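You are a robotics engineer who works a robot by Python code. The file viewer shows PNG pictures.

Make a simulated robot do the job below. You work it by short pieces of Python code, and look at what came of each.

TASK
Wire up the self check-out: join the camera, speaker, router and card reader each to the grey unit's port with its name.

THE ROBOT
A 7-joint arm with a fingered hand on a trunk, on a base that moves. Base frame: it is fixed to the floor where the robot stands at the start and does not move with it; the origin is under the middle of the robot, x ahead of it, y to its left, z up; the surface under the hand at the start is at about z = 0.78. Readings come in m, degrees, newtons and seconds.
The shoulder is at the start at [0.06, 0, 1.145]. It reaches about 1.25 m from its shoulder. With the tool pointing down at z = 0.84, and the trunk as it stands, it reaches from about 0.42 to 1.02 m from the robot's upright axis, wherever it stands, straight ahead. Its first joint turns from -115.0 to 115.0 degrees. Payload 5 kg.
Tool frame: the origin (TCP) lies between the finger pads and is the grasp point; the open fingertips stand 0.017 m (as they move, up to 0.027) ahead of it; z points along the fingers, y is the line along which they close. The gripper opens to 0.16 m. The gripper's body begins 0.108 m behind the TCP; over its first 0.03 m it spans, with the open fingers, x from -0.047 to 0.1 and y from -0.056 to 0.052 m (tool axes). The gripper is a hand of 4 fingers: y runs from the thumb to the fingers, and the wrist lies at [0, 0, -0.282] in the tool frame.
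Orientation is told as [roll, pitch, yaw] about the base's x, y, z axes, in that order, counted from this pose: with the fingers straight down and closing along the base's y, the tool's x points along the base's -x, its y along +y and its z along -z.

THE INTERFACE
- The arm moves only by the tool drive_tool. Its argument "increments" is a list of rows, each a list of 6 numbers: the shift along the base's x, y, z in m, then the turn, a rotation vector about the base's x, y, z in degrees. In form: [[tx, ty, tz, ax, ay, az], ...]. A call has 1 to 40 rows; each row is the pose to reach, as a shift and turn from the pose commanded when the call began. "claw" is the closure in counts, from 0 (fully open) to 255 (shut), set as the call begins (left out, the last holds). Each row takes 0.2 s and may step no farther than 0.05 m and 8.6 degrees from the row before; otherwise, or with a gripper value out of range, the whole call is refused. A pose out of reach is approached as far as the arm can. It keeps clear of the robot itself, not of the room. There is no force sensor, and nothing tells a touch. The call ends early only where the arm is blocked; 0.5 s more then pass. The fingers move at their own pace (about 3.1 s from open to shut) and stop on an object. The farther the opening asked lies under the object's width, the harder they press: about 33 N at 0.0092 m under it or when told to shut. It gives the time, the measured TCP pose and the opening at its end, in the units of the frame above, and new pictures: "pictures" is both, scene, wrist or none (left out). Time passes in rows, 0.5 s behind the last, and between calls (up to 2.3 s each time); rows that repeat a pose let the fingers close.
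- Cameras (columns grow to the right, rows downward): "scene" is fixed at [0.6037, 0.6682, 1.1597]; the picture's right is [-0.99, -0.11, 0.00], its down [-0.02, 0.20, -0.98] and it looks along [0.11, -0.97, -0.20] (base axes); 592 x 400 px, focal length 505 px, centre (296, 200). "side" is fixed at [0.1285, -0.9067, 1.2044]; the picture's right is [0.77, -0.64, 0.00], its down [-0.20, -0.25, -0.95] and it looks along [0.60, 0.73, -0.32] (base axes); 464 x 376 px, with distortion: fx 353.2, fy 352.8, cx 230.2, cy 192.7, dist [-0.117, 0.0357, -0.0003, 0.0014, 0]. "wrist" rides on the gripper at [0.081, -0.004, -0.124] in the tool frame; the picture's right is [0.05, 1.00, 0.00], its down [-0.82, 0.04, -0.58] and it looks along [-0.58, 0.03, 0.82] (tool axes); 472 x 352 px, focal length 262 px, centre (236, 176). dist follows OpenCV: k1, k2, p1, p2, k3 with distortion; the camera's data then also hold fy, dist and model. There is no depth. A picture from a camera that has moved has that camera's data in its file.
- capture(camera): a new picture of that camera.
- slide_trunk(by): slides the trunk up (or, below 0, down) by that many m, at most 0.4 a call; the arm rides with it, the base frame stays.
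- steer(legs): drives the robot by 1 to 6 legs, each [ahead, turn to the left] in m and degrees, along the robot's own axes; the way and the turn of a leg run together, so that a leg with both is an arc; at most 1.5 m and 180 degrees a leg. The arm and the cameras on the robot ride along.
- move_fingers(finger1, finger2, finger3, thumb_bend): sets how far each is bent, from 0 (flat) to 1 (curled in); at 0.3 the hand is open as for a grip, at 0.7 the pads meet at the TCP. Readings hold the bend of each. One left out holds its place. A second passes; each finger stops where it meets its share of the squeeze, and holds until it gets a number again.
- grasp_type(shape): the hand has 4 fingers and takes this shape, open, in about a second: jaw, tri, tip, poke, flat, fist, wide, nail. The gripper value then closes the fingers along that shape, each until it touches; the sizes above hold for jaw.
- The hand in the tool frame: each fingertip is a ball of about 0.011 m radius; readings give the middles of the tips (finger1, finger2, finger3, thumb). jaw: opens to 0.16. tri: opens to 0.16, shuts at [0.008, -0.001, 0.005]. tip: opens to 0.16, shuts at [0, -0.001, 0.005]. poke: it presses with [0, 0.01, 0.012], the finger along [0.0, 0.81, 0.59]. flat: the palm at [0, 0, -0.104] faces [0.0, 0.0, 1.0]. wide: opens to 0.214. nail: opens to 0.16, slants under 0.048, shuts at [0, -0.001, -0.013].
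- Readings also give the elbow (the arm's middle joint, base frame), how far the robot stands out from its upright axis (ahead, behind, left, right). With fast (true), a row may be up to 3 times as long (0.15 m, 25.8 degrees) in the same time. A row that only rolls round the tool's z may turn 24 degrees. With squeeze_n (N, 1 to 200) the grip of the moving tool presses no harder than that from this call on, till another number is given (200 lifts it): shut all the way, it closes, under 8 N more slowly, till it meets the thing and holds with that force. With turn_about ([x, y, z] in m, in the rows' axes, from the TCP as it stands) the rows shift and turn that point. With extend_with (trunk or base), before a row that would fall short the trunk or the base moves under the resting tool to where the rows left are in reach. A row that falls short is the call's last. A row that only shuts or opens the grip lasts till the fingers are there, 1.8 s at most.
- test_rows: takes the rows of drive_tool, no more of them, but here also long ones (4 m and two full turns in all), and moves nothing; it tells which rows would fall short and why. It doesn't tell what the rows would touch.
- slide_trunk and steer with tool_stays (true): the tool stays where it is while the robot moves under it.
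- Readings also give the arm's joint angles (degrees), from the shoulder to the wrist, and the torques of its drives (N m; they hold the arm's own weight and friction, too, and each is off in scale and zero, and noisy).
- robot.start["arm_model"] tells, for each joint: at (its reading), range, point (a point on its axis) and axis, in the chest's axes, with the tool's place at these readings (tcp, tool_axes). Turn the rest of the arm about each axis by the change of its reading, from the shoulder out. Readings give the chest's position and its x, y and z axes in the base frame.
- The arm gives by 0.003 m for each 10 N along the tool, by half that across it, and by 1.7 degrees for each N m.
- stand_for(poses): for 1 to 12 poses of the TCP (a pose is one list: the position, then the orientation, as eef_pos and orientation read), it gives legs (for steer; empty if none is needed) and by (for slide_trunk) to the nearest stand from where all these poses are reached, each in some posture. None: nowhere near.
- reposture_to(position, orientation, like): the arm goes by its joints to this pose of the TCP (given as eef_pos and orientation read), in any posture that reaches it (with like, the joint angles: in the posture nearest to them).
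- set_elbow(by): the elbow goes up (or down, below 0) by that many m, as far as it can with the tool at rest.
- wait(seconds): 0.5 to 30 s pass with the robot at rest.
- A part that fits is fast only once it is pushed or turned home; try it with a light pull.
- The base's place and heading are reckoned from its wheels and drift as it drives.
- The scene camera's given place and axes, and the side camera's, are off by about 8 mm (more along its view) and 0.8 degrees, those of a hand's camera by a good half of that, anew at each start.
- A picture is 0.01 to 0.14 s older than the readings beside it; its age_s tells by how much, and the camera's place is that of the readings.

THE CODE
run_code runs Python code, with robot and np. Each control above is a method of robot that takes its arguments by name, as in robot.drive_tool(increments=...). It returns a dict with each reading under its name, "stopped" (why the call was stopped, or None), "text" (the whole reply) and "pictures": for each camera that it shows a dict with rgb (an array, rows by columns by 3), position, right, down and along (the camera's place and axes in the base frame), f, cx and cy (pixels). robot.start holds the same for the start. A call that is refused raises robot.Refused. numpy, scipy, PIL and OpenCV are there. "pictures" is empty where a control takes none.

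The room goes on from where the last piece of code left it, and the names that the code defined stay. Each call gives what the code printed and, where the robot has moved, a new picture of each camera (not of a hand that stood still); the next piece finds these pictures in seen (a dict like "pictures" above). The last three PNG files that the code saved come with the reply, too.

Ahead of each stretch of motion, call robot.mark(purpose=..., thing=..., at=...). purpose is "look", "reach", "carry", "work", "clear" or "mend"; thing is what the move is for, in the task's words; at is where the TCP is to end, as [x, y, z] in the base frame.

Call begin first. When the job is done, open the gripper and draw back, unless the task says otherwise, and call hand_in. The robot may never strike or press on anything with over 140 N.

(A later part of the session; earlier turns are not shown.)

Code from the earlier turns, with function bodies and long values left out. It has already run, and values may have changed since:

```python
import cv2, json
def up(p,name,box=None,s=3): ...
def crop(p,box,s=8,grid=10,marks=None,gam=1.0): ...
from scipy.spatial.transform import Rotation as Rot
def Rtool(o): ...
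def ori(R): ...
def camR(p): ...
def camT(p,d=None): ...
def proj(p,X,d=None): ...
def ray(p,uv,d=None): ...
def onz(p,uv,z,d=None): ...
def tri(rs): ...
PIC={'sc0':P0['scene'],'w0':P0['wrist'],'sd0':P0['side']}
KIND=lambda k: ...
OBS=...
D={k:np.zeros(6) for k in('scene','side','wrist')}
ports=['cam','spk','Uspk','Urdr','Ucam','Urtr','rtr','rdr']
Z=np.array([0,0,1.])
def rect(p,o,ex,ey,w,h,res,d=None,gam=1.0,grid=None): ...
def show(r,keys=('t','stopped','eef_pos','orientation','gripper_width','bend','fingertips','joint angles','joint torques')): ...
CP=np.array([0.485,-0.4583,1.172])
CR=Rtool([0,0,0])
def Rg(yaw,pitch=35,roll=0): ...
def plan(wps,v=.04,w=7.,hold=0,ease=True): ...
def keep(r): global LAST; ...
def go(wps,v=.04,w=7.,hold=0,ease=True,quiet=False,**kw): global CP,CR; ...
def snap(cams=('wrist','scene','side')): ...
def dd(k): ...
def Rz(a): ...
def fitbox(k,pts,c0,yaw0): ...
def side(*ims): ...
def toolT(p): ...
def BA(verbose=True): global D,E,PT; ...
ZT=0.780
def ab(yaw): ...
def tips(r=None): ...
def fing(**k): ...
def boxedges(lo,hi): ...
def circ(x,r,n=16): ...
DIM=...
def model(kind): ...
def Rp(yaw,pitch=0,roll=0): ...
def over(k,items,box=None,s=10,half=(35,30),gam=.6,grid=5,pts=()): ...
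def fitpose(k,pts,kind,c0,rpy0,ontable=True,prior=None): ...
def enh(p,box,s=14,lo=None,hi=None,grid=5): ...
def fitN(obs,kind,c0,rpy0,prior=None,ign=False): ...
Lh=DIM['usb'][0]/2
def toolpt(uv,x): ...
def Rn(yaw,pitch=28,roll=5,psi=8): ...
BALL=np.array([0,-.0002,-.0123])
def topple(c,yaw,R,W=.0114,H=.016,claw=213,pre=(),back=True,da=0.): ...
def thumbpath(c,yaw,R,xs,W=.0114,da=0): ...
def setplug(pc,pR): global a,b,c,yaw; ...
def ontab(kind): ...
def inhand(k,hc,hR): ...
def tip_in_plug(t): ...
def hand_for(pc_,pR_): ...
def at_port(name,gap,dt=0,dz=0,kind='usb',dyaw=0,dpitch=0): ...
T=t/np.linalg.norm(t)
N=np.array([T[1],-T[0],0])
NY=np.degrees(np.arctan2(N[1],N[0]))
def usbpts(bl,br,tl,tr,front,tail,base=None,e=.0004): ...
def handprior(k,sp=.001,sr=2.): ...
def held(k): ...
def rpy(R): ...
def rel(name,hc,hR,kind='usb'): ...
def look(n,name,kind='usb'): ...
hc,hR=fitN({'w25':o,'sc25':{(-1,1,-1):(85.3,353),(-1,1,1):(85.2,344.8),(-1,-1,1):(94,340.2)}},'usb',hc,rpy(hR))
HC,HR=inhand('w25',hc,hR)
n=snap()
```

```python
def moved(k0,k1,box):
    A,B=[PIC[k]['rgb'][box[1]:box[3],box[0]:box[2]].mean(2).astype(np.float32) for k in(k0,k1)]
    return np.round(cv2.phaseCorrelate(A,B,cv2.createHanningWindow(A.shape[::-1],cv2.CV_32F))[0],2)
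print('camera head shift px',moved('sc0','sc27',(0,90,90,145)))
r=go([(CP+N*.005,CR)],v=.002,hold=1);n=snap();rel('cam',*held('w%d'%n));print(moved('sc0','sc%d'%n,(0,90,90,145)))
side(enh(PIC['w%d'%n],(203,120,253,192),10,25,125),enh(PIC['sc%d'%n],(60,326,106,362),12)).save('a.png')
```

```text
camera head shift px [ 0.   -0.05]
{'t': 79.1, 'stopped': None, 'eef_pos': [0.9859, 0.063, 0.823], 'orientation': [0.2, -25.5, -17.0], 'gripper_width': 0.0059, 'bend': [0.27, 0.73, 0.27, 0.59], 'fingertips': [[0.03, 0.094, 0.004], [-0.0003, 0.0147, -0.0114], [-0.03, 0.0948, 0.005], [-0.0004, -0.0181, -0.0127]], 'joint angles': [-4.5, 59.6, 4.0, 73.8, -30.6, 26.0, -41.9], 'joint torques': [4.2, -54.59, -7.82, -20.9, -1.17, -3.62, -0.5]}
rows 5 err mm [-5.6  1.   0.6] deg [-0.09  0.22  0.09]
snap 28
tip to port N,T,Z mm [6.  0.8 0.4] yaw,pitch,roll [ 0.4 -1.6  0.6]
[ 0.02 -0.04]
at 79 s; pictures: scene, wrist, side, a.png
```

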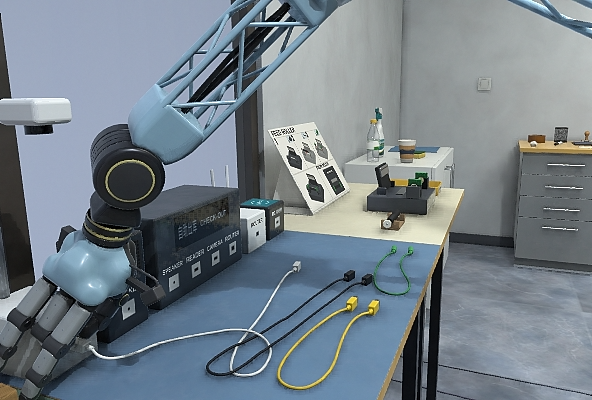

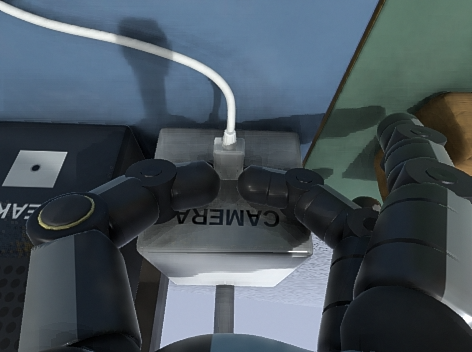

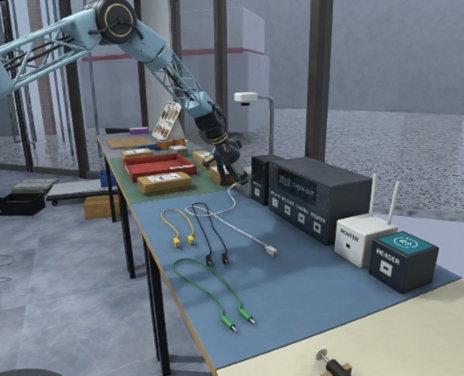

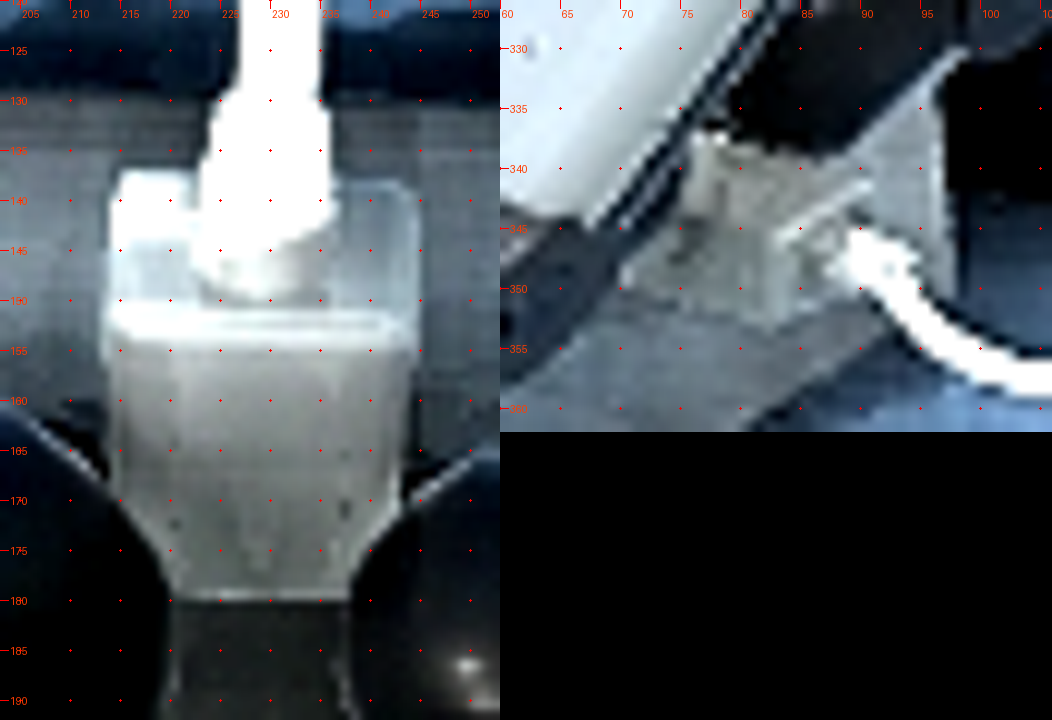

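```python
r=go([(CP+N*.005,CR)],v=.002,hold=1);n=snap();rel('cam',*held('w%d'%n));print(moved('sc0','sc%d'%n,(0,90,90,145)))
side(enh(PIC['w%d'%n],(203,120,253,192),10,25,125),enh(PIC['sc%d'%n],(60,326,106,362),12)).save('a.png')
```

```text
{'t': 80.2, 'stopped': None, 'eef_pos': [0.9862, 0.063, 0.8228], 'orientation': [0.1, -25.4, -17.2], 'gripper_width': 0.0061, 'bend': [0.27, 0.73, 0.27, 0.58], 'fingertips': [[0.03, 0.094, 0.004], [-0.0003, 0.0147, -0.0114], [-0.03, 0.0948, 0.005], [-0.0004, -0.0181, -0.0127]], 'joint angles': [-4.5, 59.8, 4.1, 73.4, -30.5, 26.3, -41.9], 'joint torques': [7.79, -58.66, -10.64, -26.99, -2.2, -6.01, -0.72]}
rows 5 err mm [-10.1   2.4   0.4] deg [-0.14  0.35 -0.15]
snap 29
tip to port N,T,Z mm [5.5 2.3 1.3] yaw,pitch,roll [ 0.3 -1.5  0.6]
[ 0.   -0.03]
at 80 s; pictures: scene, wrist, side, a.png
```

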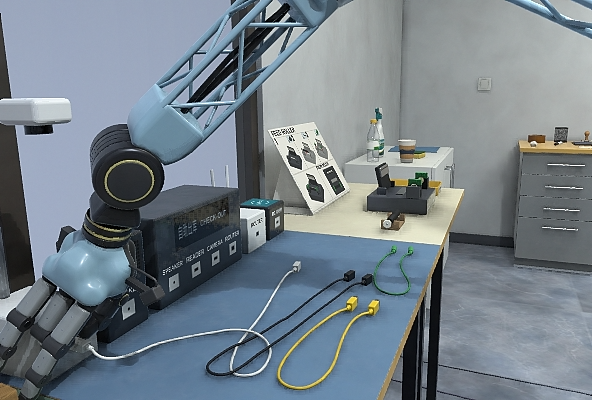

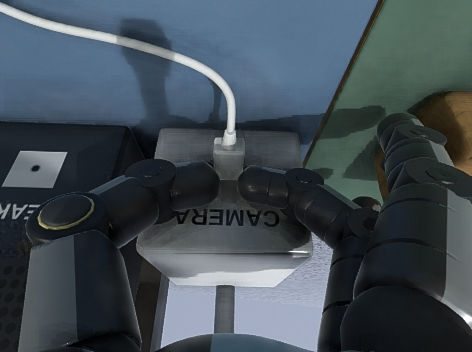

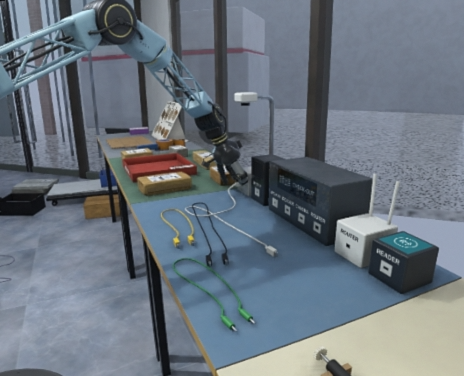

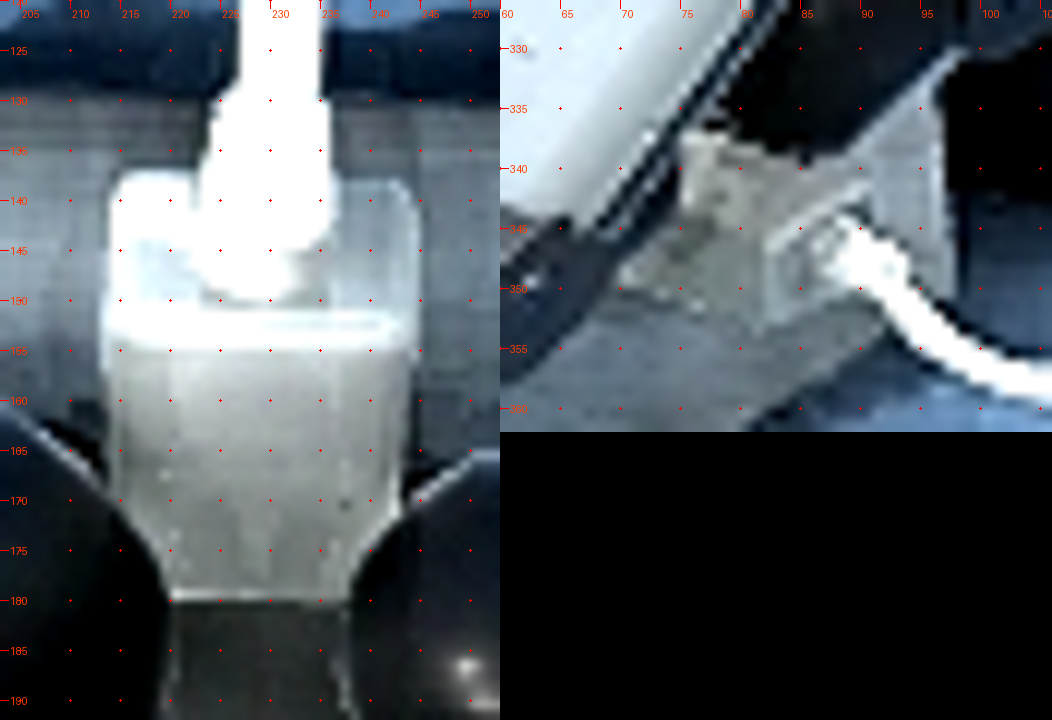

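```python
o=usbpts((214,137),(245,138),(213,152.2),(244.3,153),180.0,None)
hc,hR=held('w29');hc,hR=fitN({'w29':o,'sc29':{(-1,1,-1):(82.4,353.4),(-1,1,1):(82.2,345.4),(-1,-1,1):(90.8,340.8)}},'usb',hc,rpy(hR));rel('cam',hc,hR);print(inhand('w29',hc,hR)[0],HC)
print((tips()-PT['cam'])@np.c_[N,T,Z])
```

```text
[  0.9753   0.0676   0.8204 -15.4661  -3.6495   0.6299] sd [0.5 0.4 0.4 1.9 0.9 1.2] [ 1.4  0.1 -1.3  0.2  0.4  0.1 -0.2  0.7 -0.   1.   0.4  0.6  1.4  0.7  0.2]
tip to port N,T,Z mm [3.1 3.1 2.2] yaw,pitch,roll [ 0.6 -3.6  0.6]
[ 0.0111 -0.0014 -0.0028] [ 0.0089 -0.002  -0.0017]
[[-0.0297  0.096  -0.0131]
 [-0.0105  0.0162  0.0137]
 [ 0.0249  0.0957  0.0118]
 [-0.0116 -0.0165  0.0149]]
at 80 s; pictures: none, as the robot has not moved
```

```python
k='w29'
m=[proj(PIC[k],PT['cam']+N*n_+T*t_+Z*z_,dd(k)) for n_,t_,z_ in((-.04,.131,-.04),(.035,.134,-.04),(-.04,.131,0),(.035,.134,0),(-.038,.126,.006))]
side(crop(PIC[k],(330,70,472,220),5,10,marks=m,gam=.6),crop(PIC['sd0'],(200,155,250,195),14,5),crop(PIC['sc0'],(0,360,50,400),6,10)).save('a.png')
print((onz(PIC['sc0'],(0,383),.82,D['scene'])-PT['cam'])@np.c_[N,T],(onz(PIC['sc0'],(17,390),.82,D['scene'])-PT['cam'])@np.c_[N,T])
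```

```text
[0.0015 0.1094] [-0.0311  0.1128]
at 80 s; pictures: a.png
```

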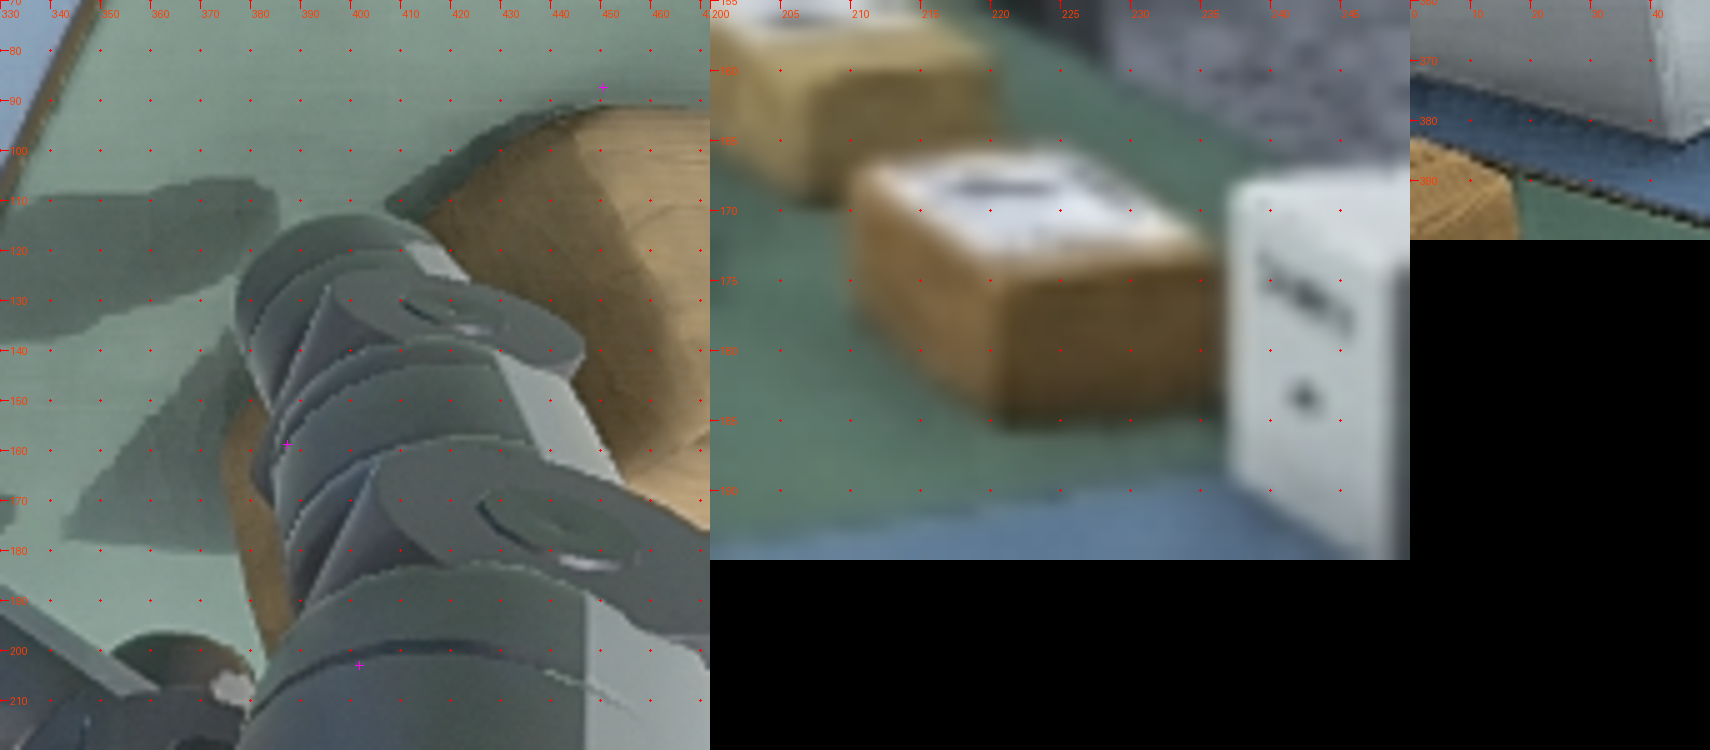

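```python
robot.mark(purpose='work',thing='grip the white plug further back and press it flush',at=list(CP-N*.018))
go([(CP-N*.010,CR)],v=.004,quiet=True)
r=go([(CP,CR),(CP-N*.008,CR)],v=.002,hold=1,squeeze_n=3);n=snap();rel('cam',*held('w%d'%n))
side(enh(PIC['w%d'%n],(203,120,253,195),10,25,125),enh(PIC['sc%d'%n],(60,326,106,362),12)).save('a.png')
```

```text
{'t': 83.1, 'stopped': None, 'eef_pos': [0.9801, 0.065, 0.8224], 'orientation': [0.4, -25.7, -17.1], 'gripper_width': 0.0072, 'bend': [0.16, 0.73, 0.16, 0.58], 'fingertips': [[0.0305, 0.1078, -0.0025], [-0.0003, 0.0147, -0.0114], [-0.0302, 0.1074, -0.0021], [-0.0004, -0.0181, -0.0127]], 'joint angles': [-5.0, 58.7, 3.3, 75.7, -30.8, 24.6, -41.0], 'joint torques': [0.93, -50.79, -5.14, -14.1, -0.2, -0.48, -0.41]}
rows 7 err mm [ 1.1 -0.6 -0. ] deg [ 0.03 -0.02  0.08]
snap 30
tip to port N,T,Z mm [-1.   0.1  0.6] yaw,pitch,roll [ 0.5 -1.9  0.8]
at 83 s; pictures: scene, wrist, side, a.png
```

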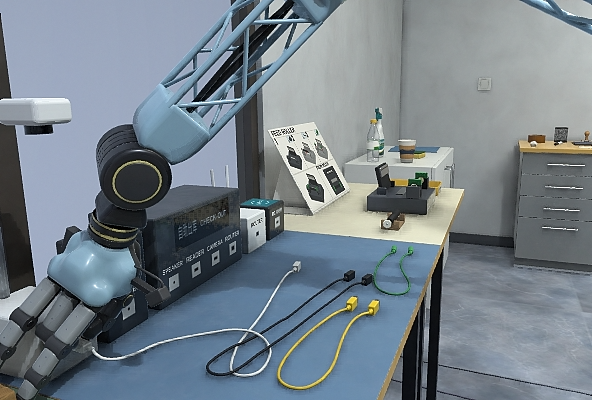

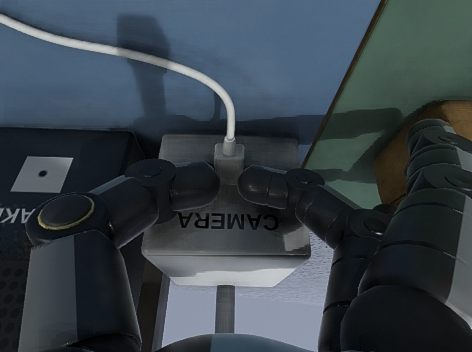

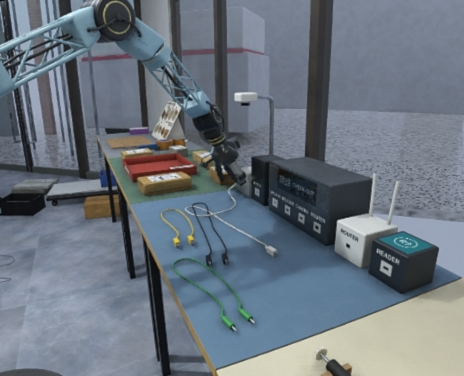

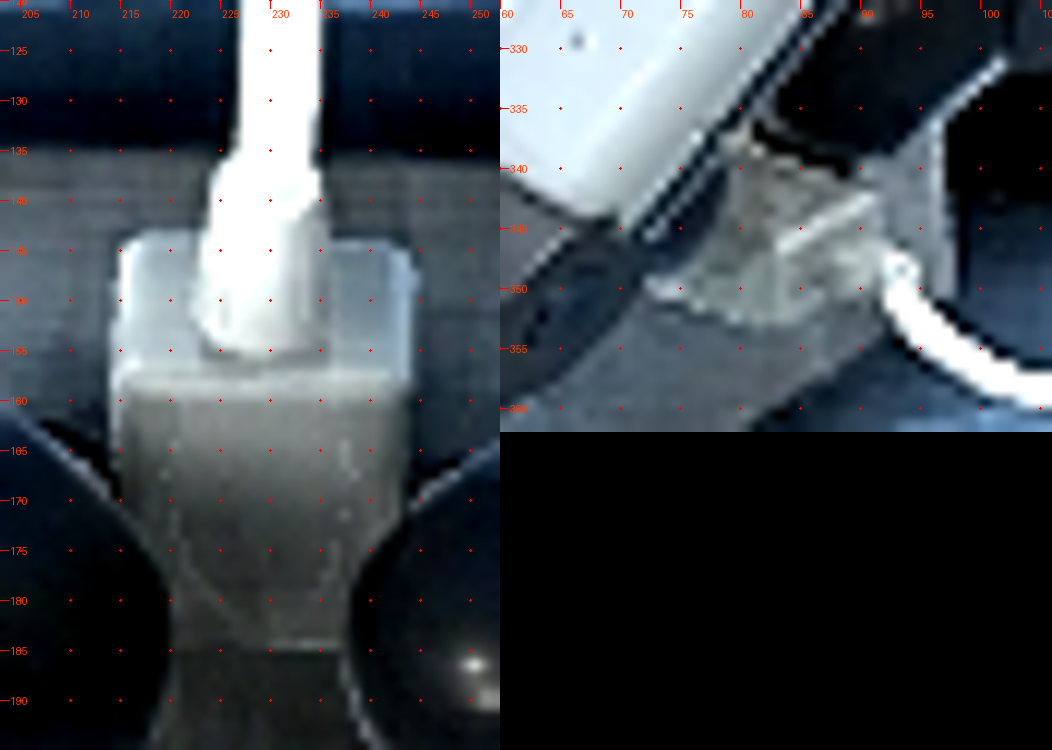

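```python
r=go([(CP,CR)],hold=4,squeeze_n=28,quiet=True)
r=go([(CP+N*.018,CR)],v=.003,hold=1);n=snap();rel('cam',*held('w%d'%n))
side(enh(PIC['w%d'%n],(203,120,253,195),10,25,125),enh(PIC['sc%d'%n],(60,326,106,362),12)).save('a.png');print((tips()-PT['cam'])@np.c_[N,T,Z])
```

```text
{'t': 86.2, 'stopped': None, 'eef_pos': [0.9865, 0.0626, 0.823], 'orientation': [0.2, -25.4, -17.0], 'gripper_width': 0.0059, 'bend': [0.27, 0.73, 0.28, 0.58], 'fingertips': [[0.03, 0.095, 0.0042], [0.0003, 0.0138, -0.0102], [-0.0297, 0.0932, 0.0048], [-0.0004, -0.0181, -0.0127]], 'joint angles': [-4.4, 59.7, 4.2, 73.5, -30.4, 26.4, -42.2], 'joint torques': [6.33, -56.72, -10.7, -25.98, -2.15, -5.81, -0.45]}
rows 9 err mm [-9.8  2.   0.6] deg [-0.06  0.32  0.09]
snap 31
tip to port N,T,Z mm [4.8 1.2 0.7] yaw,pitch,roll [ 0.5 -1.5  0.6]
[[-0.0296  0.0966 -0.0129]
 [-0.0102  0.015   0.0126]
 [ 0.0246  0.0939  0.0121]
 [-0.0111 -0.0169  0.015 ]]
at 86 s; pictures: scene, wrist, side, a.png
```

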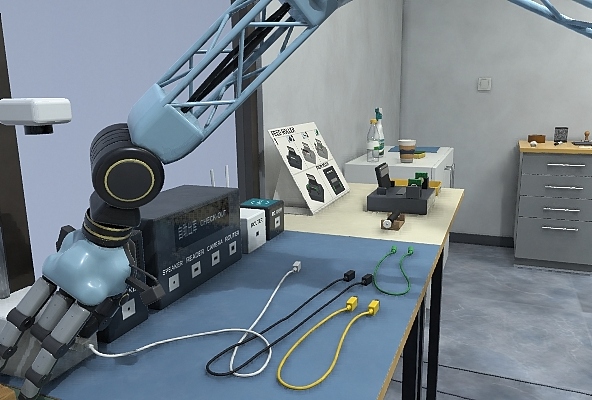

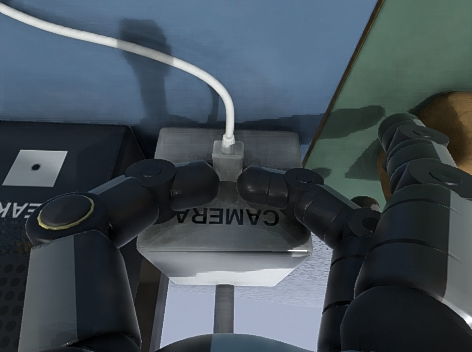

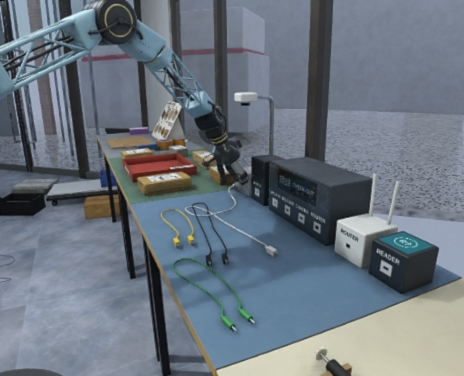

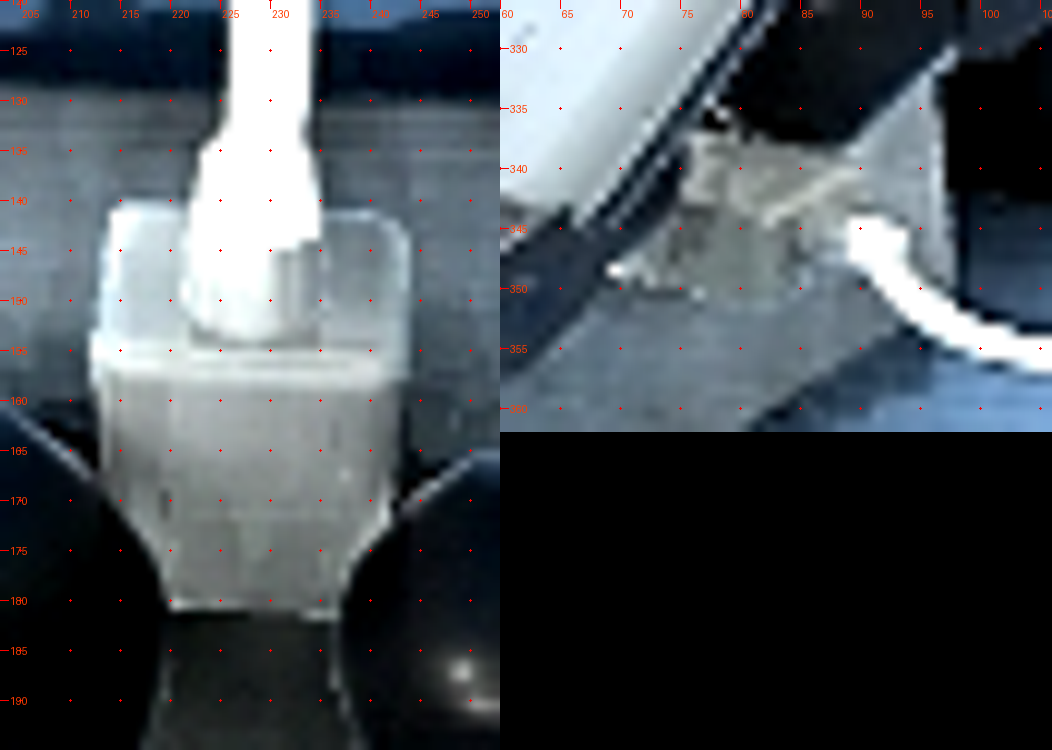

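```python
o=usbpts((213.5,140),(244,141),(212,155.6),(243.5,156.4),181.3,None)
hc,hR=held('w31');hc,hR=fitN({'w31':o,'sc31':{(-1,1,-1):(82.2,351.6),(-1,1,1):(81.9,343.8),(-1,-1,1):(90.3,339.3)}},'usb',hc,rpy(hR));rel('cam',hc,hR)
home=lambda name,gap=0,kind='usb':(kind,PT[name]-N*(gap+DIM[kind][0]/2),Rp(NY))
side(over('sc31',[home('cam')],s=16,half=(18,16),gam=.8),over('sc31',[home('cam',.003)],s=16,half=(18,16),gam=.8)).save('a.png')
```

```text
[  0.976    0.0657   0.8201 -15.3519  -1.1393   0.967 ] sd [0.5 0.5 0.4 2.  0.9 1.2] [ 1.2  0.2 -1.   0.7  0.9  0.6 -0.8  1.5  0.1  2.   2.2  1.4  2.7  1.8  1.5]
tip to port N,T,Z mm [4.3 1.5 1. ] yaw,pitch,roll [ 0.7 -1.1  1. ]
at 86 s; pictures: a.png
```

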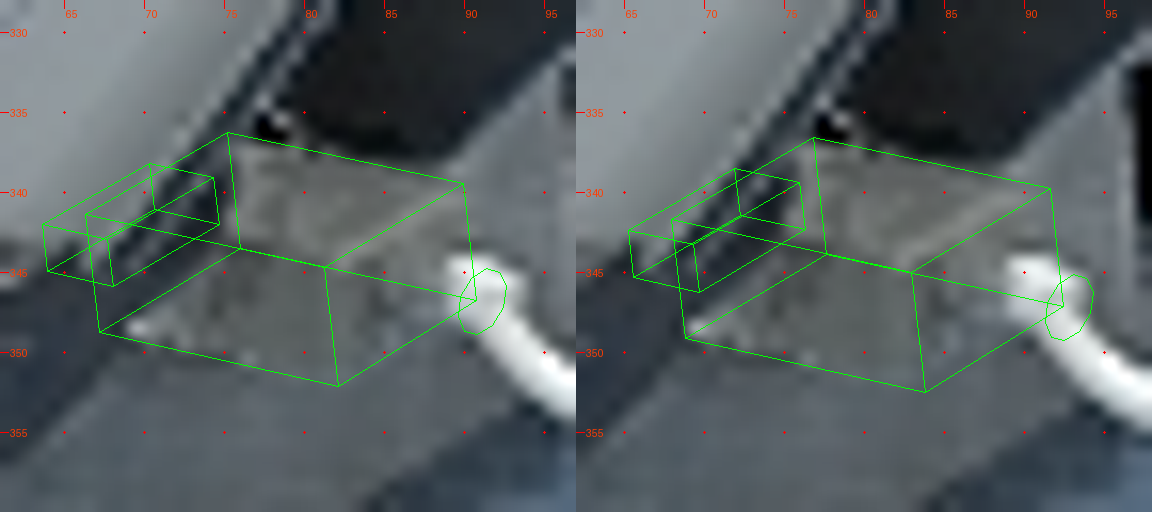

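```python
robot.mark(purpose='work',thing='light pull on the white plug in the camera',at=list(CP-N*.014))
r=go([(CP-N*.0145,CR)],v=.003,hold=1);n=snap()
side(enh(PIC['w%d'%n],(203,120,253,195),8,25,125),over('sc%d'%n,[home('cam')],s=16,half=(18,16),gam=.8)).save('a.png')
```

```text
{'t': 87.9, 'stopped': None, 'eef_pos': [0.9867, 0.064, 0.8224], 'orientation': [0.4, -25.9, -17.0], 'gripper_width': 0.0047, 'bend': [0.27, 0.73, 0.28, 0.59], 'fingertips': [[0.03, 0.095, 0.0042], [0.0003, 0.0138, -0.0102], [-0.0297, 0.0932, 0.0048], [-0.0004, -0.0181, -0.0127]], 'joint angles': [-4.8, 59.1, 3.6, 74.7, -30.8, 24.9, -41.5], 'joint torques': [0.29, -46.47, -4.44, -8.78, 0.31, 1.14, -0.42]}
rows 8 err mm [ 4.3 -0.6 -0. ] deg [-0.03 -0.21  0.18]
snap 32
at 88 s; pictures: scene, wrist, side, a.png
```

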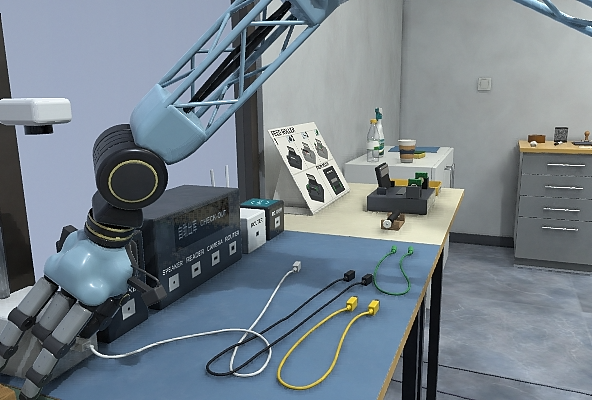

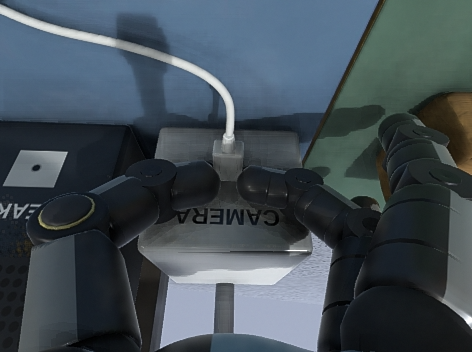

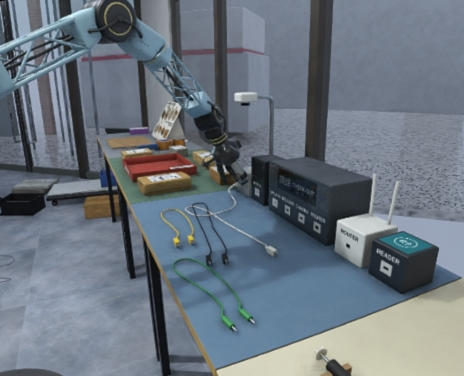

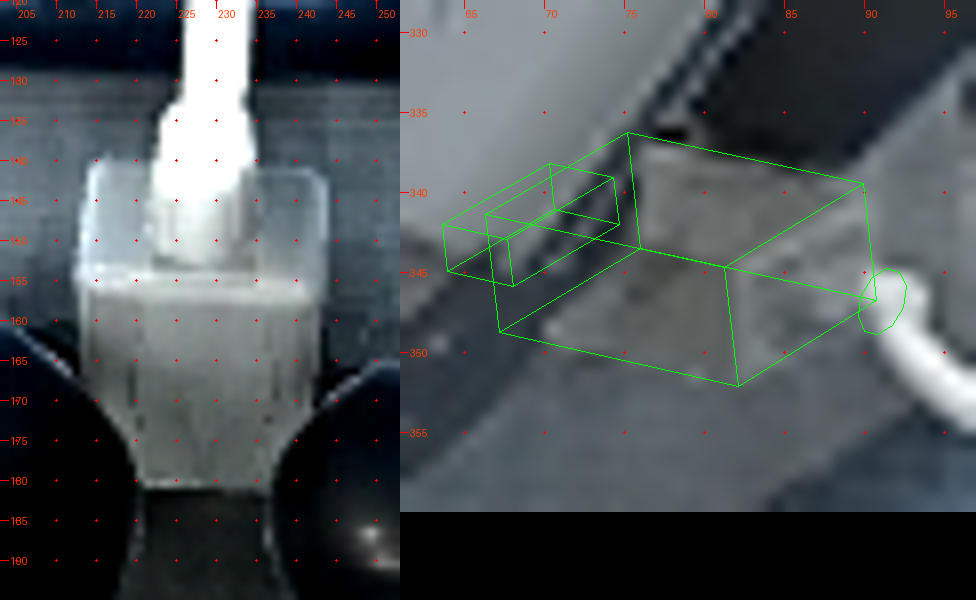

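```python
robot.mark(purpose='clear',thing='white plug in the camera',at=list(CP-N*.05+Z*.04))
p0=CP.copy();r=go([(p0+N*.001,CR),(p0-N*.015+Z*.004,CR),(p0-N*.06+Z*.045,CR)],v=[.0005,.008,.02],claw=222,ease=False);n=snap()
over('sc%d'%n,[home('cam')],s=16,half=(22,16),gam=.8).save('a.png')
print(moved('sc0','sc%d'%n,(0,372,30,400)))
TH=np.array([0,-.064,.0041]);F3=np.array([-.03,.1245,-.0135])
def facegap(p,R,pts=(F3,)): return [round(float((PT['Ucam']-(p+R@q))@N),3) for q in pts]
pc=(PT['w1f']+PT['w1r'])/2;print(pc,PT['w1f']-PT['w1r'])
yaw=-98.5;a,b=ab(yaw);c=np.r_[pc[:2],ZT];R=Rn(yaw,20,8,55)
wp=thumbpath(c,yaw,R,[(26,34),(-4,23.4)],da=.001);print([facegap(*w) for w in wp])
```

```text
{'t': 91.1, 'stopped': None, 'eef_pos': [0.9259, 0.0805, 0.8675], 'orientation': [0.4, -25.8, -17.0], 'gripper_width': 0.0207, 'bend': [0.02, 0.7, 0.01, 0.55], 'fingertips': [[0.0299, 0.1247, -0.0153], [-0.0002, 0.0213, -0.0109], [-0.0301, 0.1253, -0.0145], [0.0002, -0.0235, -0.0146]], 'joint angles': [-8.1, 50.3, 1.0, 86.9, -31.2, 21.9, -37.6], 'joint torques': [0.55, -48.92, -5.58, -13.78, -0.12, -1.06, -0.44]}
rows 8 err mm [ 1.2 -0.7  0.1] deg [-0.   -0.12  0.18]
snap 33
[-0.12 -0.14]
[ 0.7155 -0.359   0.7958] [-0.0039 -0.0268  0.0006]
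[[0.066], [0.036]]
at 91 s; pictures: scene, wrist, side, a.png
```

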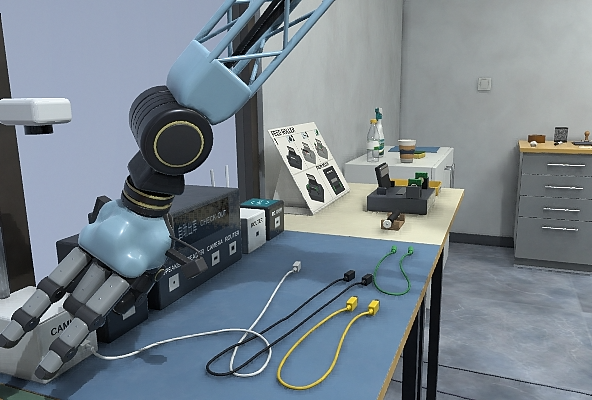

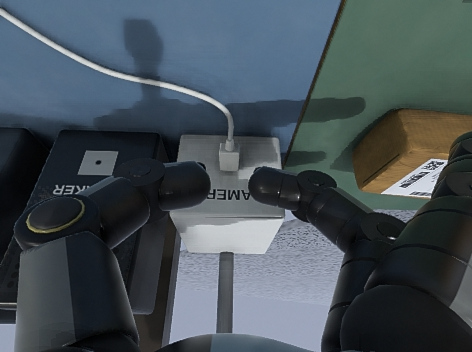

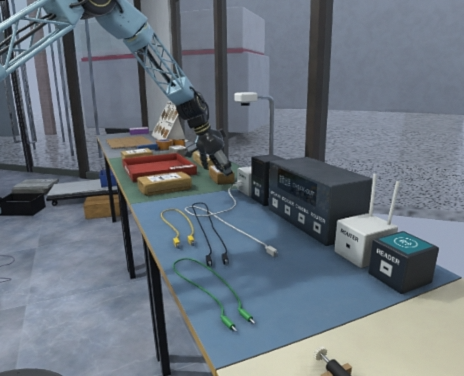

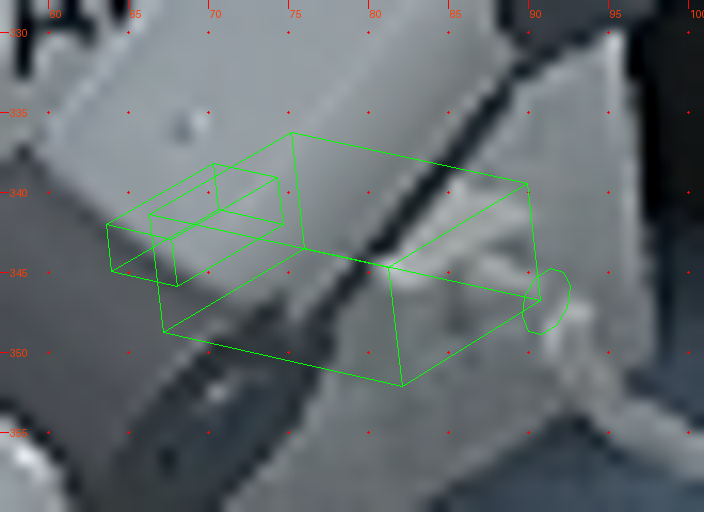

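```python
robot.mark(purpose='reach',thing='other white plug',at=list(wp[0][0]))
mid=(np.array([.80,-.15,.885]),Rn(yaw,23,4,68))
print(facegap(*mid))
r=go([mid,wp[0]],v=.035,claw=92);n=snap();print((tips()-c)@np.c_[a,b,Z])
side(over('w%d'%n,[('usb',c+Z*.008,Rp(yaw,0,90))],s=9,half=(40,35),pts=tips()[[3]]),over('sc%d'%n,[home('cam')],s=16,half=(22,16),gam=.8)).save('a.png')
```

```text
[0.074]
{'t': 94.5, 'stopped': None, 'eef_pos': [0.7382, -0.31, 0.8263], 'orientation': [8.3, -19.9, -46.3], 'gripper_width': 0.0993, 'bend': [0.02, 0.45, 0.01, 0.45], 'fingertips': [[0.0299, 0.1247, -0.0153], [0.0001, 0.0608, 0.0069], [-0.0301, 0.1253, -0.0145], [0.0, -0.0638, 0.0041]], 'joint angles': [30.3, 44.7, 7.0, 106.4, -26.3, 8.4, -46.1], 'joint torques': [0.24, -42.49, -3.58, -11.45, 0.1, -1.19, -0.43]}
rows 15 err mm [ 0.7  0.4 -0.4] deg [-0.21  0.07  0.03]
snap 34
[[-0.1717  0.0584  0.0673]
 [-0.1006  0.0521  0.0481]
 [-0.1376  0.1036  0.087 ]
 [ 0.0004 -0.0195  0.0338]]
at 95 s; pictures: scene, wrist, side, a.png
```

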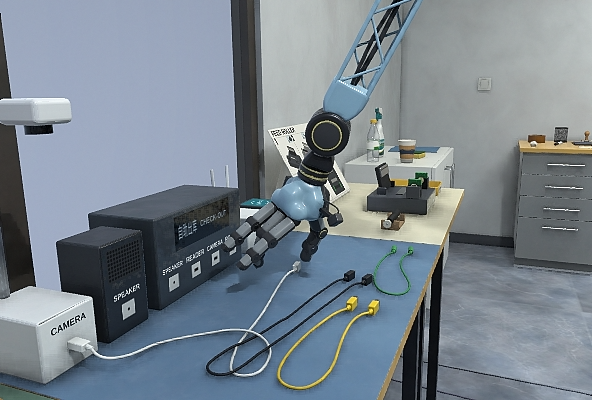

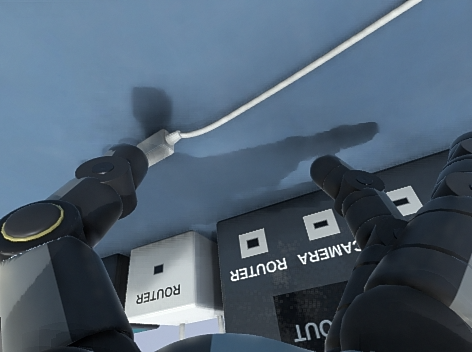

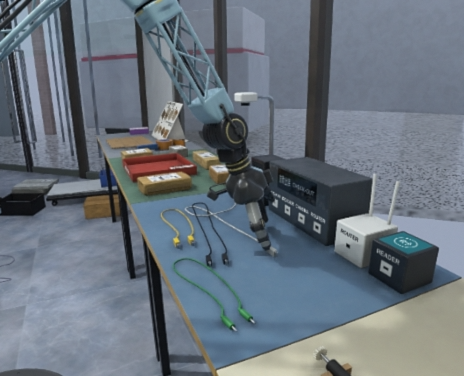

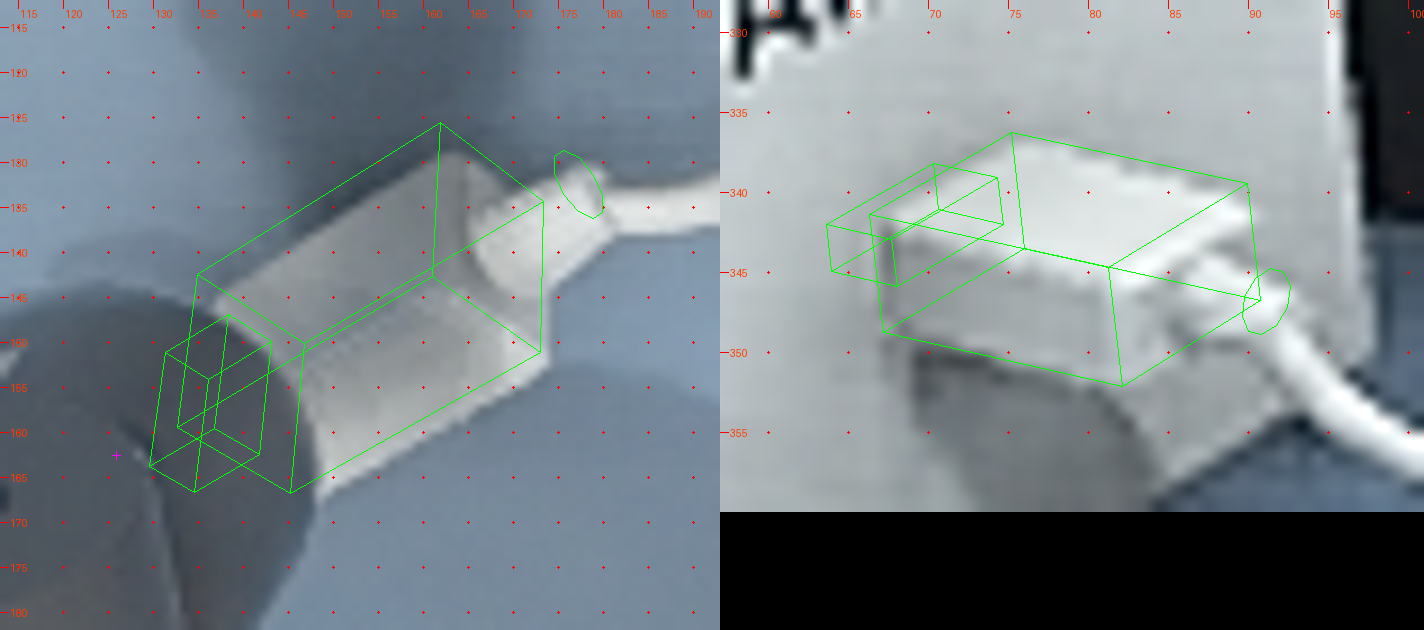

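```python
from scipy import ndimage as ndi
def findport(k,name,add=True):
    res=.0001;g=rect(PIC[k],PT[name],-T,-Z,.024,.02,res,dd(k)).astype(float).mean(2)
    hi=np.percentile(g,75);lo=g[50:150,50:190].min();lab,nn=ndi.label(g<(hi+lo)/2)
    best=None
    for i in range(1,nn+1):
        yy,xx=np.nonzero(lab==i)
        if yy.min()>0 and xx.min()>0 and yy.max()<199 and xx.max()<239 and len(yy)>600 and(best is None or len(yy)>best[0]):best=(len(yy),xx.mean()+.5-120,yy.mean()+.5-100,np.ptp(xx)+1,np.ptp(yy)+1)
    if best is None:print(k,name,'not found');return
    X=PT[name]-T*best[1]*res-Z*best[2]*res;uv=tuple(proj(PIC[k],X,dd(k)))
    print(k,name,'off T,Z mm %.1f %.1f size %.1f x %.1f'%(-best[1]/10,-best[2]/10,best[3]/10,best[4]/10),np.round(uv,1))
    if add:OBS.setdefault(k,{})[name]=uv
for k,nm in(('w34','rtr'),('w34','Urtr'),('w34','Ucam'),('w24','spk'),('w30','spk'),('w33','spk'),('w17','rtr'),('w17','rdr'),('w18','rdr')):findport(k,nm)
def reBA(v=()):
    global T,N,NY
    BA(v);Q=np.array([PT[n] for n in ports]);t=Q[0]-Q[-1];t[2]=0;T=t/np.linalg.norm(t);N=np.array([T[1],-T[0],0]);NY=np.degrees(np.arctan2(N[1],N[0]));print(NY,(Q-Q.mean(0))@T)
reBA(ports+['w1','k1','k2','y1','y2','g1','g2'])
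pc,pR=fitN({'w34':{(-1,-1,1):(164,128.3),(1,-1,1):(136.3,145.6),(-1,1,-1):(174.5,152.3),('p',-Lh-.009,0,0):(178.5,134.7)}},'usb',c+Z*.008,[yaw,0,90],prior=lambda c_,R_:[(c_[2]-ZT-.008)/.0003,R_[2,0]/.01,R_[2,2]/.02])
```

```text
w34 rtr off T,Z mm 0.4 -0.1 size 13.3 x 9.6 [158.6 269.3]
w34 Urtr off T,Z mm 0.3 0.0 size 13.0 x 9.0 [252.9 243.2]
w34 Ucam off T,Z mm -0.4 0.1 size 13.3 x 5.7 [320.8 224.4]
w24 spk off T,Z mm 0.8 -0.2 size 4.7 x 4.6 [ 50.4 180.8]
w30 spk off T,Z mm 1.4 -0.9 size 4.7 x 4.5 [ 42.8 173.7]
w33 spk off T,Z mm 1.7 0.4 size 4.7 x 4.4 [ 98.5 162.5]
w17 rtr not found
w17 rdr off T,Z mm 0.0 -0.7 size 13.6 x 6.1 [333.1 229.8]
w18 rdr off T,Z mm 0.2 -0.6 size 13.6 x 6.2 [324.5 233.5]
scene [-0.0025  0.0021 -0.0083] [-0.3984  0.4024  0.9471]
side [ 0.0011 -0.0024 -0.0079] [0.414  0.1584 0.9365]
wrist [ 0.0044 -0.0024 -0.01  ] [ 0.5649  0.1009 -0.0253]
tips [[-0.8, 1.2], [0.3, 0.8], [5.9, -2.9], [4.8, -3.9]]
w0 [-0.1  0.1 -0.1] | w1 [0.  0.3 0.3] | w2 [ 0.3 -0.7 -0.2] | w3 [-0.3 -0.1 -0.1] | w23 [-0.2 -0.1  0. ] | w34 [-0.  -0.3 -0.2] | w24 [0.2 0.  0.1] | w30 [-0.2  0.5 -0.1] | w33 [-0.2 -0.2 -0.1] | w17 [ 0.   0.1 -0. ] | w18 [ 0.   0.1 -0. ]
Ucam [ 0.8836 -0.3175  0.8191] sc0:0.2,-0.1 w0:0.0,0.0 sd0:0.0,0.1 w1:-0.0,0.1 w34:0.1,-0.1
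Urdr [ 0.9042 -0.2462  0.8191] sc0:0.1,0.0 w0:0.0,0.2 sd0:-0.0,0.1
Urtr [ 0.8631 -0.3884  0.8192] sc0:-0.0,-0.1 w0:-0.0,-0.0 sd0:-0.1,0.1 w2:0.1,-0.0 w34:-0.1,0.0
Uspk [ 0.9246 -0.1751  0.8191] sc0:0.0,0.0 w0:0.0,-0.0 sd0:0.1,-0.1
cam [0.9924 0.0602 0.8191] sc0:-0.0,0.0 sd0:0.0,-0.1 w23:-0.0,-0.0
g1 [ 0.4565 -0.5005  0.7859] sc0:-0.0,-0.1 w0:-0.0,0.2 sd0:0.1,0.2 w3:-0.2,0.0
g2 [ 0.4958 -0.5055  0.7855] sc0:0.0,0.1 w0:-0.2,0.2 sd0:0.1,-0.2 w1:-0.1,-0.2 w3:0.1,0.0
k1 [ 0.6016 -0.3131  0.788 ] sc0:0.3,-0.1 w0:0.3,0.0 sd0:-0.1,-0.0 w3:0.1,0.0
k2 [ 0.5667 -0.2929  0.7879] sc0:-0.0,0.0 w0:-0.3,0.1 sd0:-0.4,-0.3
rdr [ 0.7954 -0.6234  0.8192] sc0:-0.0,-0.0 w0:-0.1,-0.1 sd0:0.0,-0.1 w1:0.0,-0.1 w2:-0.1,-0.1 w3:0.1,0.0 w17:0.0,0.0 w18:0.0,0.0
rtr [ 0.8288 -0.5075  0.8191] sc0:-0.0,0.1 w0:-0.1,0.1 sd0:-0.0,0.0 w1:0.0,-0.0 w34:-0.0,0.0
spk [ 0.9591 -0.0555  0.8191] sc0:-0.0,-0.0 sd0:-0.1,-0.1 w24:0.0,0.0 w30:-0.0,0.0 w33:-0.0,-0.0
w1 [ 0.7157 -0.3586  0.788 ] sc0:-0.2,0.3 w0:0.2,0.2 sd0:0.4,0.2 w1:0.0,-0.1 w3:-0.1,0.2
y1 [ 0.5978 -0.171   0.789 ] sc0:0.0,0.0 sd0:0.0,-0.0
y2 [ 0.5606 -0.1563  0.7891] sc0:-0.3,-0.1 w0:0.2,-0.4 sd0:0.2,0.1
-16.080002950990412 [ 0.3558  0.2354  0.1109  0.0369 -0.0372 -0.1111 -0.235  -0.3557]
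[  0.7173  -0.3598   0.788  -97.9994  -0.5483  90.0021] sd [0.3 0.4 0.3 0.9 0.5 1. ] [-1.2 -0.6  1.1 -1.1  0.   1.7  0.2 -0.1 -0.   1.  -0. ]
at 95 s; pictures: none, as the robot has not moved
```

```python
setplug(pc,pR)
ARC=[(25,19.3),(22.5,19.5),(16,24.5),(10,27),(6,26.2),(2,25),(-2,23.9),(-4,23.4)]
wp=thumbpath(c,yaw,R,ARC,da=.001)
robot.mark(purpose='work',thing='other white plug: tip it onto its broad side',at=list(wp[-1][0]))
r=go(wp,v=[.008,.004]+[.0035]*6);print((tips()-c)@np.c_[a,b,Z]);n=snap()
side(crop(PIC['w%d'%n],(100,110,200,190),7,10,gam=.7),crop(PIC['sc%d'%n],(270,245,320,285),14,10,gam=.8)).save('a.png')
```

```text
{'t': 97.4, 'stopped': None, 'eef_pos': [0.7694, -0.3164, 0.8182], 'orientation': [8.3, -19.8, -46.4], 'gripper_width': 0.0993, 'bend': [0.02, 0.45, 0.01, 0.45], 'fingertips': [[0.0299, 0.1247, -0.0153], [0.0001, 0.0608, 0.0069], [-0.0301, 0.1253, -0.0145], [0.0, -0.0638, 0.0041]], 'joint angles': [29.8, 47.7, 7.6, 101.2, -26.1, 10.9, -46.1], 'joint torques': [-0.18, -42.69, -3.93, -12.08, -0.02, -1.23, -0.49]}
rows 13 err mm [ 0.4 -0.8  2.1] deg [-0.14  0.14 -0.07]
[[-0.1697  0.09    0.0593]
 [-0.0987  0.083   0.04  ]
 [-0.135   0.1349  0.0789]
 [ 0.0015  0.0102  0.0257]]
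snap 35
at 98 s; pictures: scene, wrist, side, a.png
```

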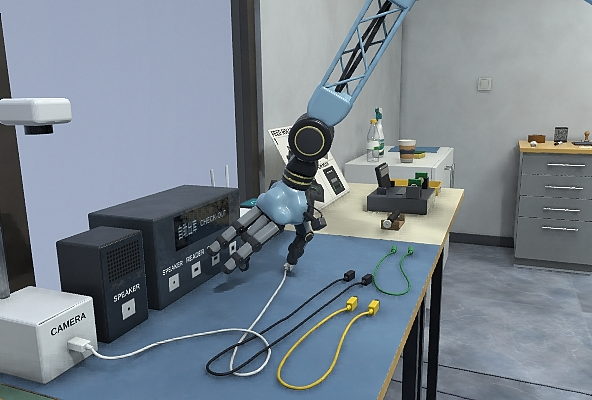

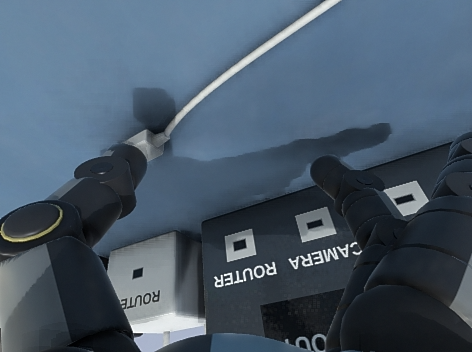

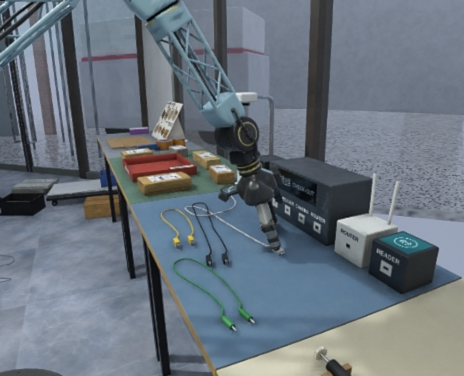

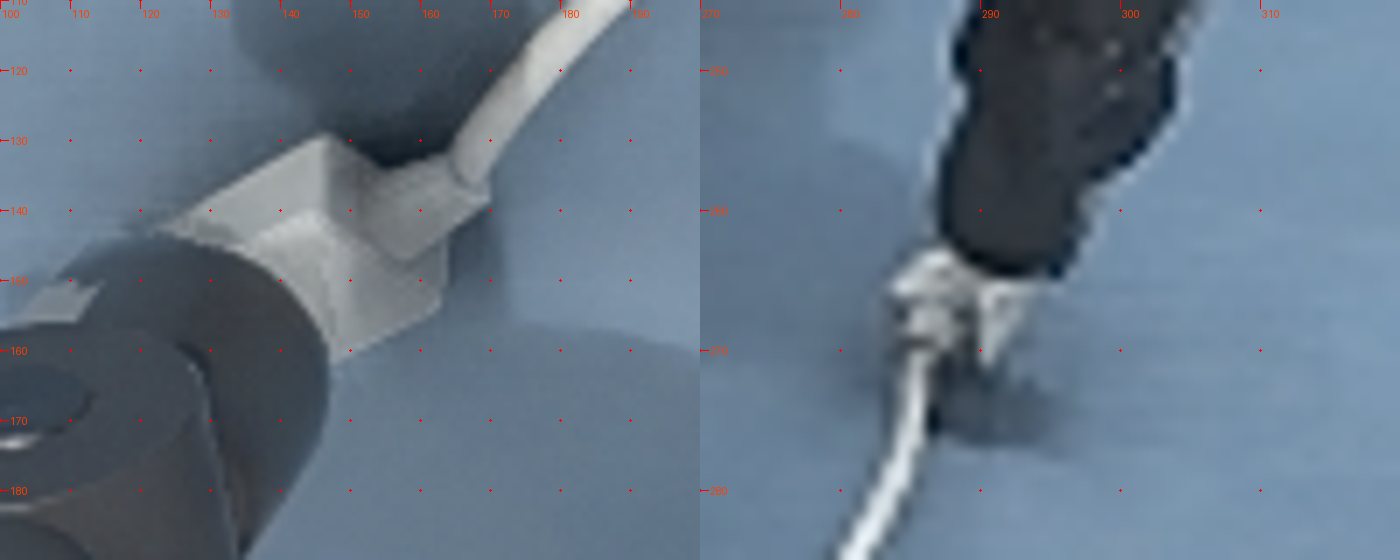

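```python
c=c+b*.018;Rq=R;R=Rn(yaw,28,5,10)
wp=[(CP+Z*.010-b*.004,Rq),(c-b*.020-a*.010+Z*.036-R@BALL,R)]
def mingap(wp,**k):
    rows=np.array(plan(wp,**k));return min(min(facegap(CP+q[:3],Rot.from_rotvec(q[3:],degrees=True).as_matrix()@CR,(F3,[.03,.1255,-.0155]))) for q in rows)
print(mingap(wp,v=[.006,.012]),facegap(*wp[-1]))
```

```text
0.025 [0.027]
at 98 s; pictures: none, as the robot has not moved
```

```python
robot.mark(purpose='reach',thing='other white plug',at=list(wp[-1][0]-Z*.021))
r=go(wp,v=[.006,.012],claw=176);n=snap();print((tips()-c)@np.c_[a,b,Z])
side(over('w%d'%n,[('usb',c+Z*.0074,Rp(yaw,7,0))],s=10,half=(30,30)),over('sc%d'%n,[('usb',c+Z*.0074,Rp(yaw,7,0))],s=16,half=(14,15))).save('a.png')
```

```text
{'t': 100.4, 'stopped': None, 'eef_pos': [0.7179, -0.3552, 0.8048], 'orientation': [5.7, -27.9, -90.9], 'gripper_width': 0.0499, 'bend': [0.02, 0.61, 0.01, 0.46], 'fingertips': [[0.0299, 0.1218, -0.0127], [0.0005, 0.0353, -0.0095], [-0.0301, 0.1253, -0.0145], [0.0001, -0.0372, -0.0125]], 'joint angles': [-2.0, 54.2, -29.3, 101.1, -8.1, 16.0, -6.7], 'joint torques': [0.37, -43.92, -14.64, -9.96, -0.28, -0.81, -0.41]}
rows 12 err mm [-0.1  0.2 -0.4] deg [-0.02 -0.04 -0.23]
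snap 36
[[-0.0572  0.0963  0.0327]
 [-0.0153  0.0151  0.036 ]
 [-0.006   0.106   0.0626]
 [-0.0041 -0.0565  0.0325]]
at 100 s; pictures: scene, wrist, side, a.png
```

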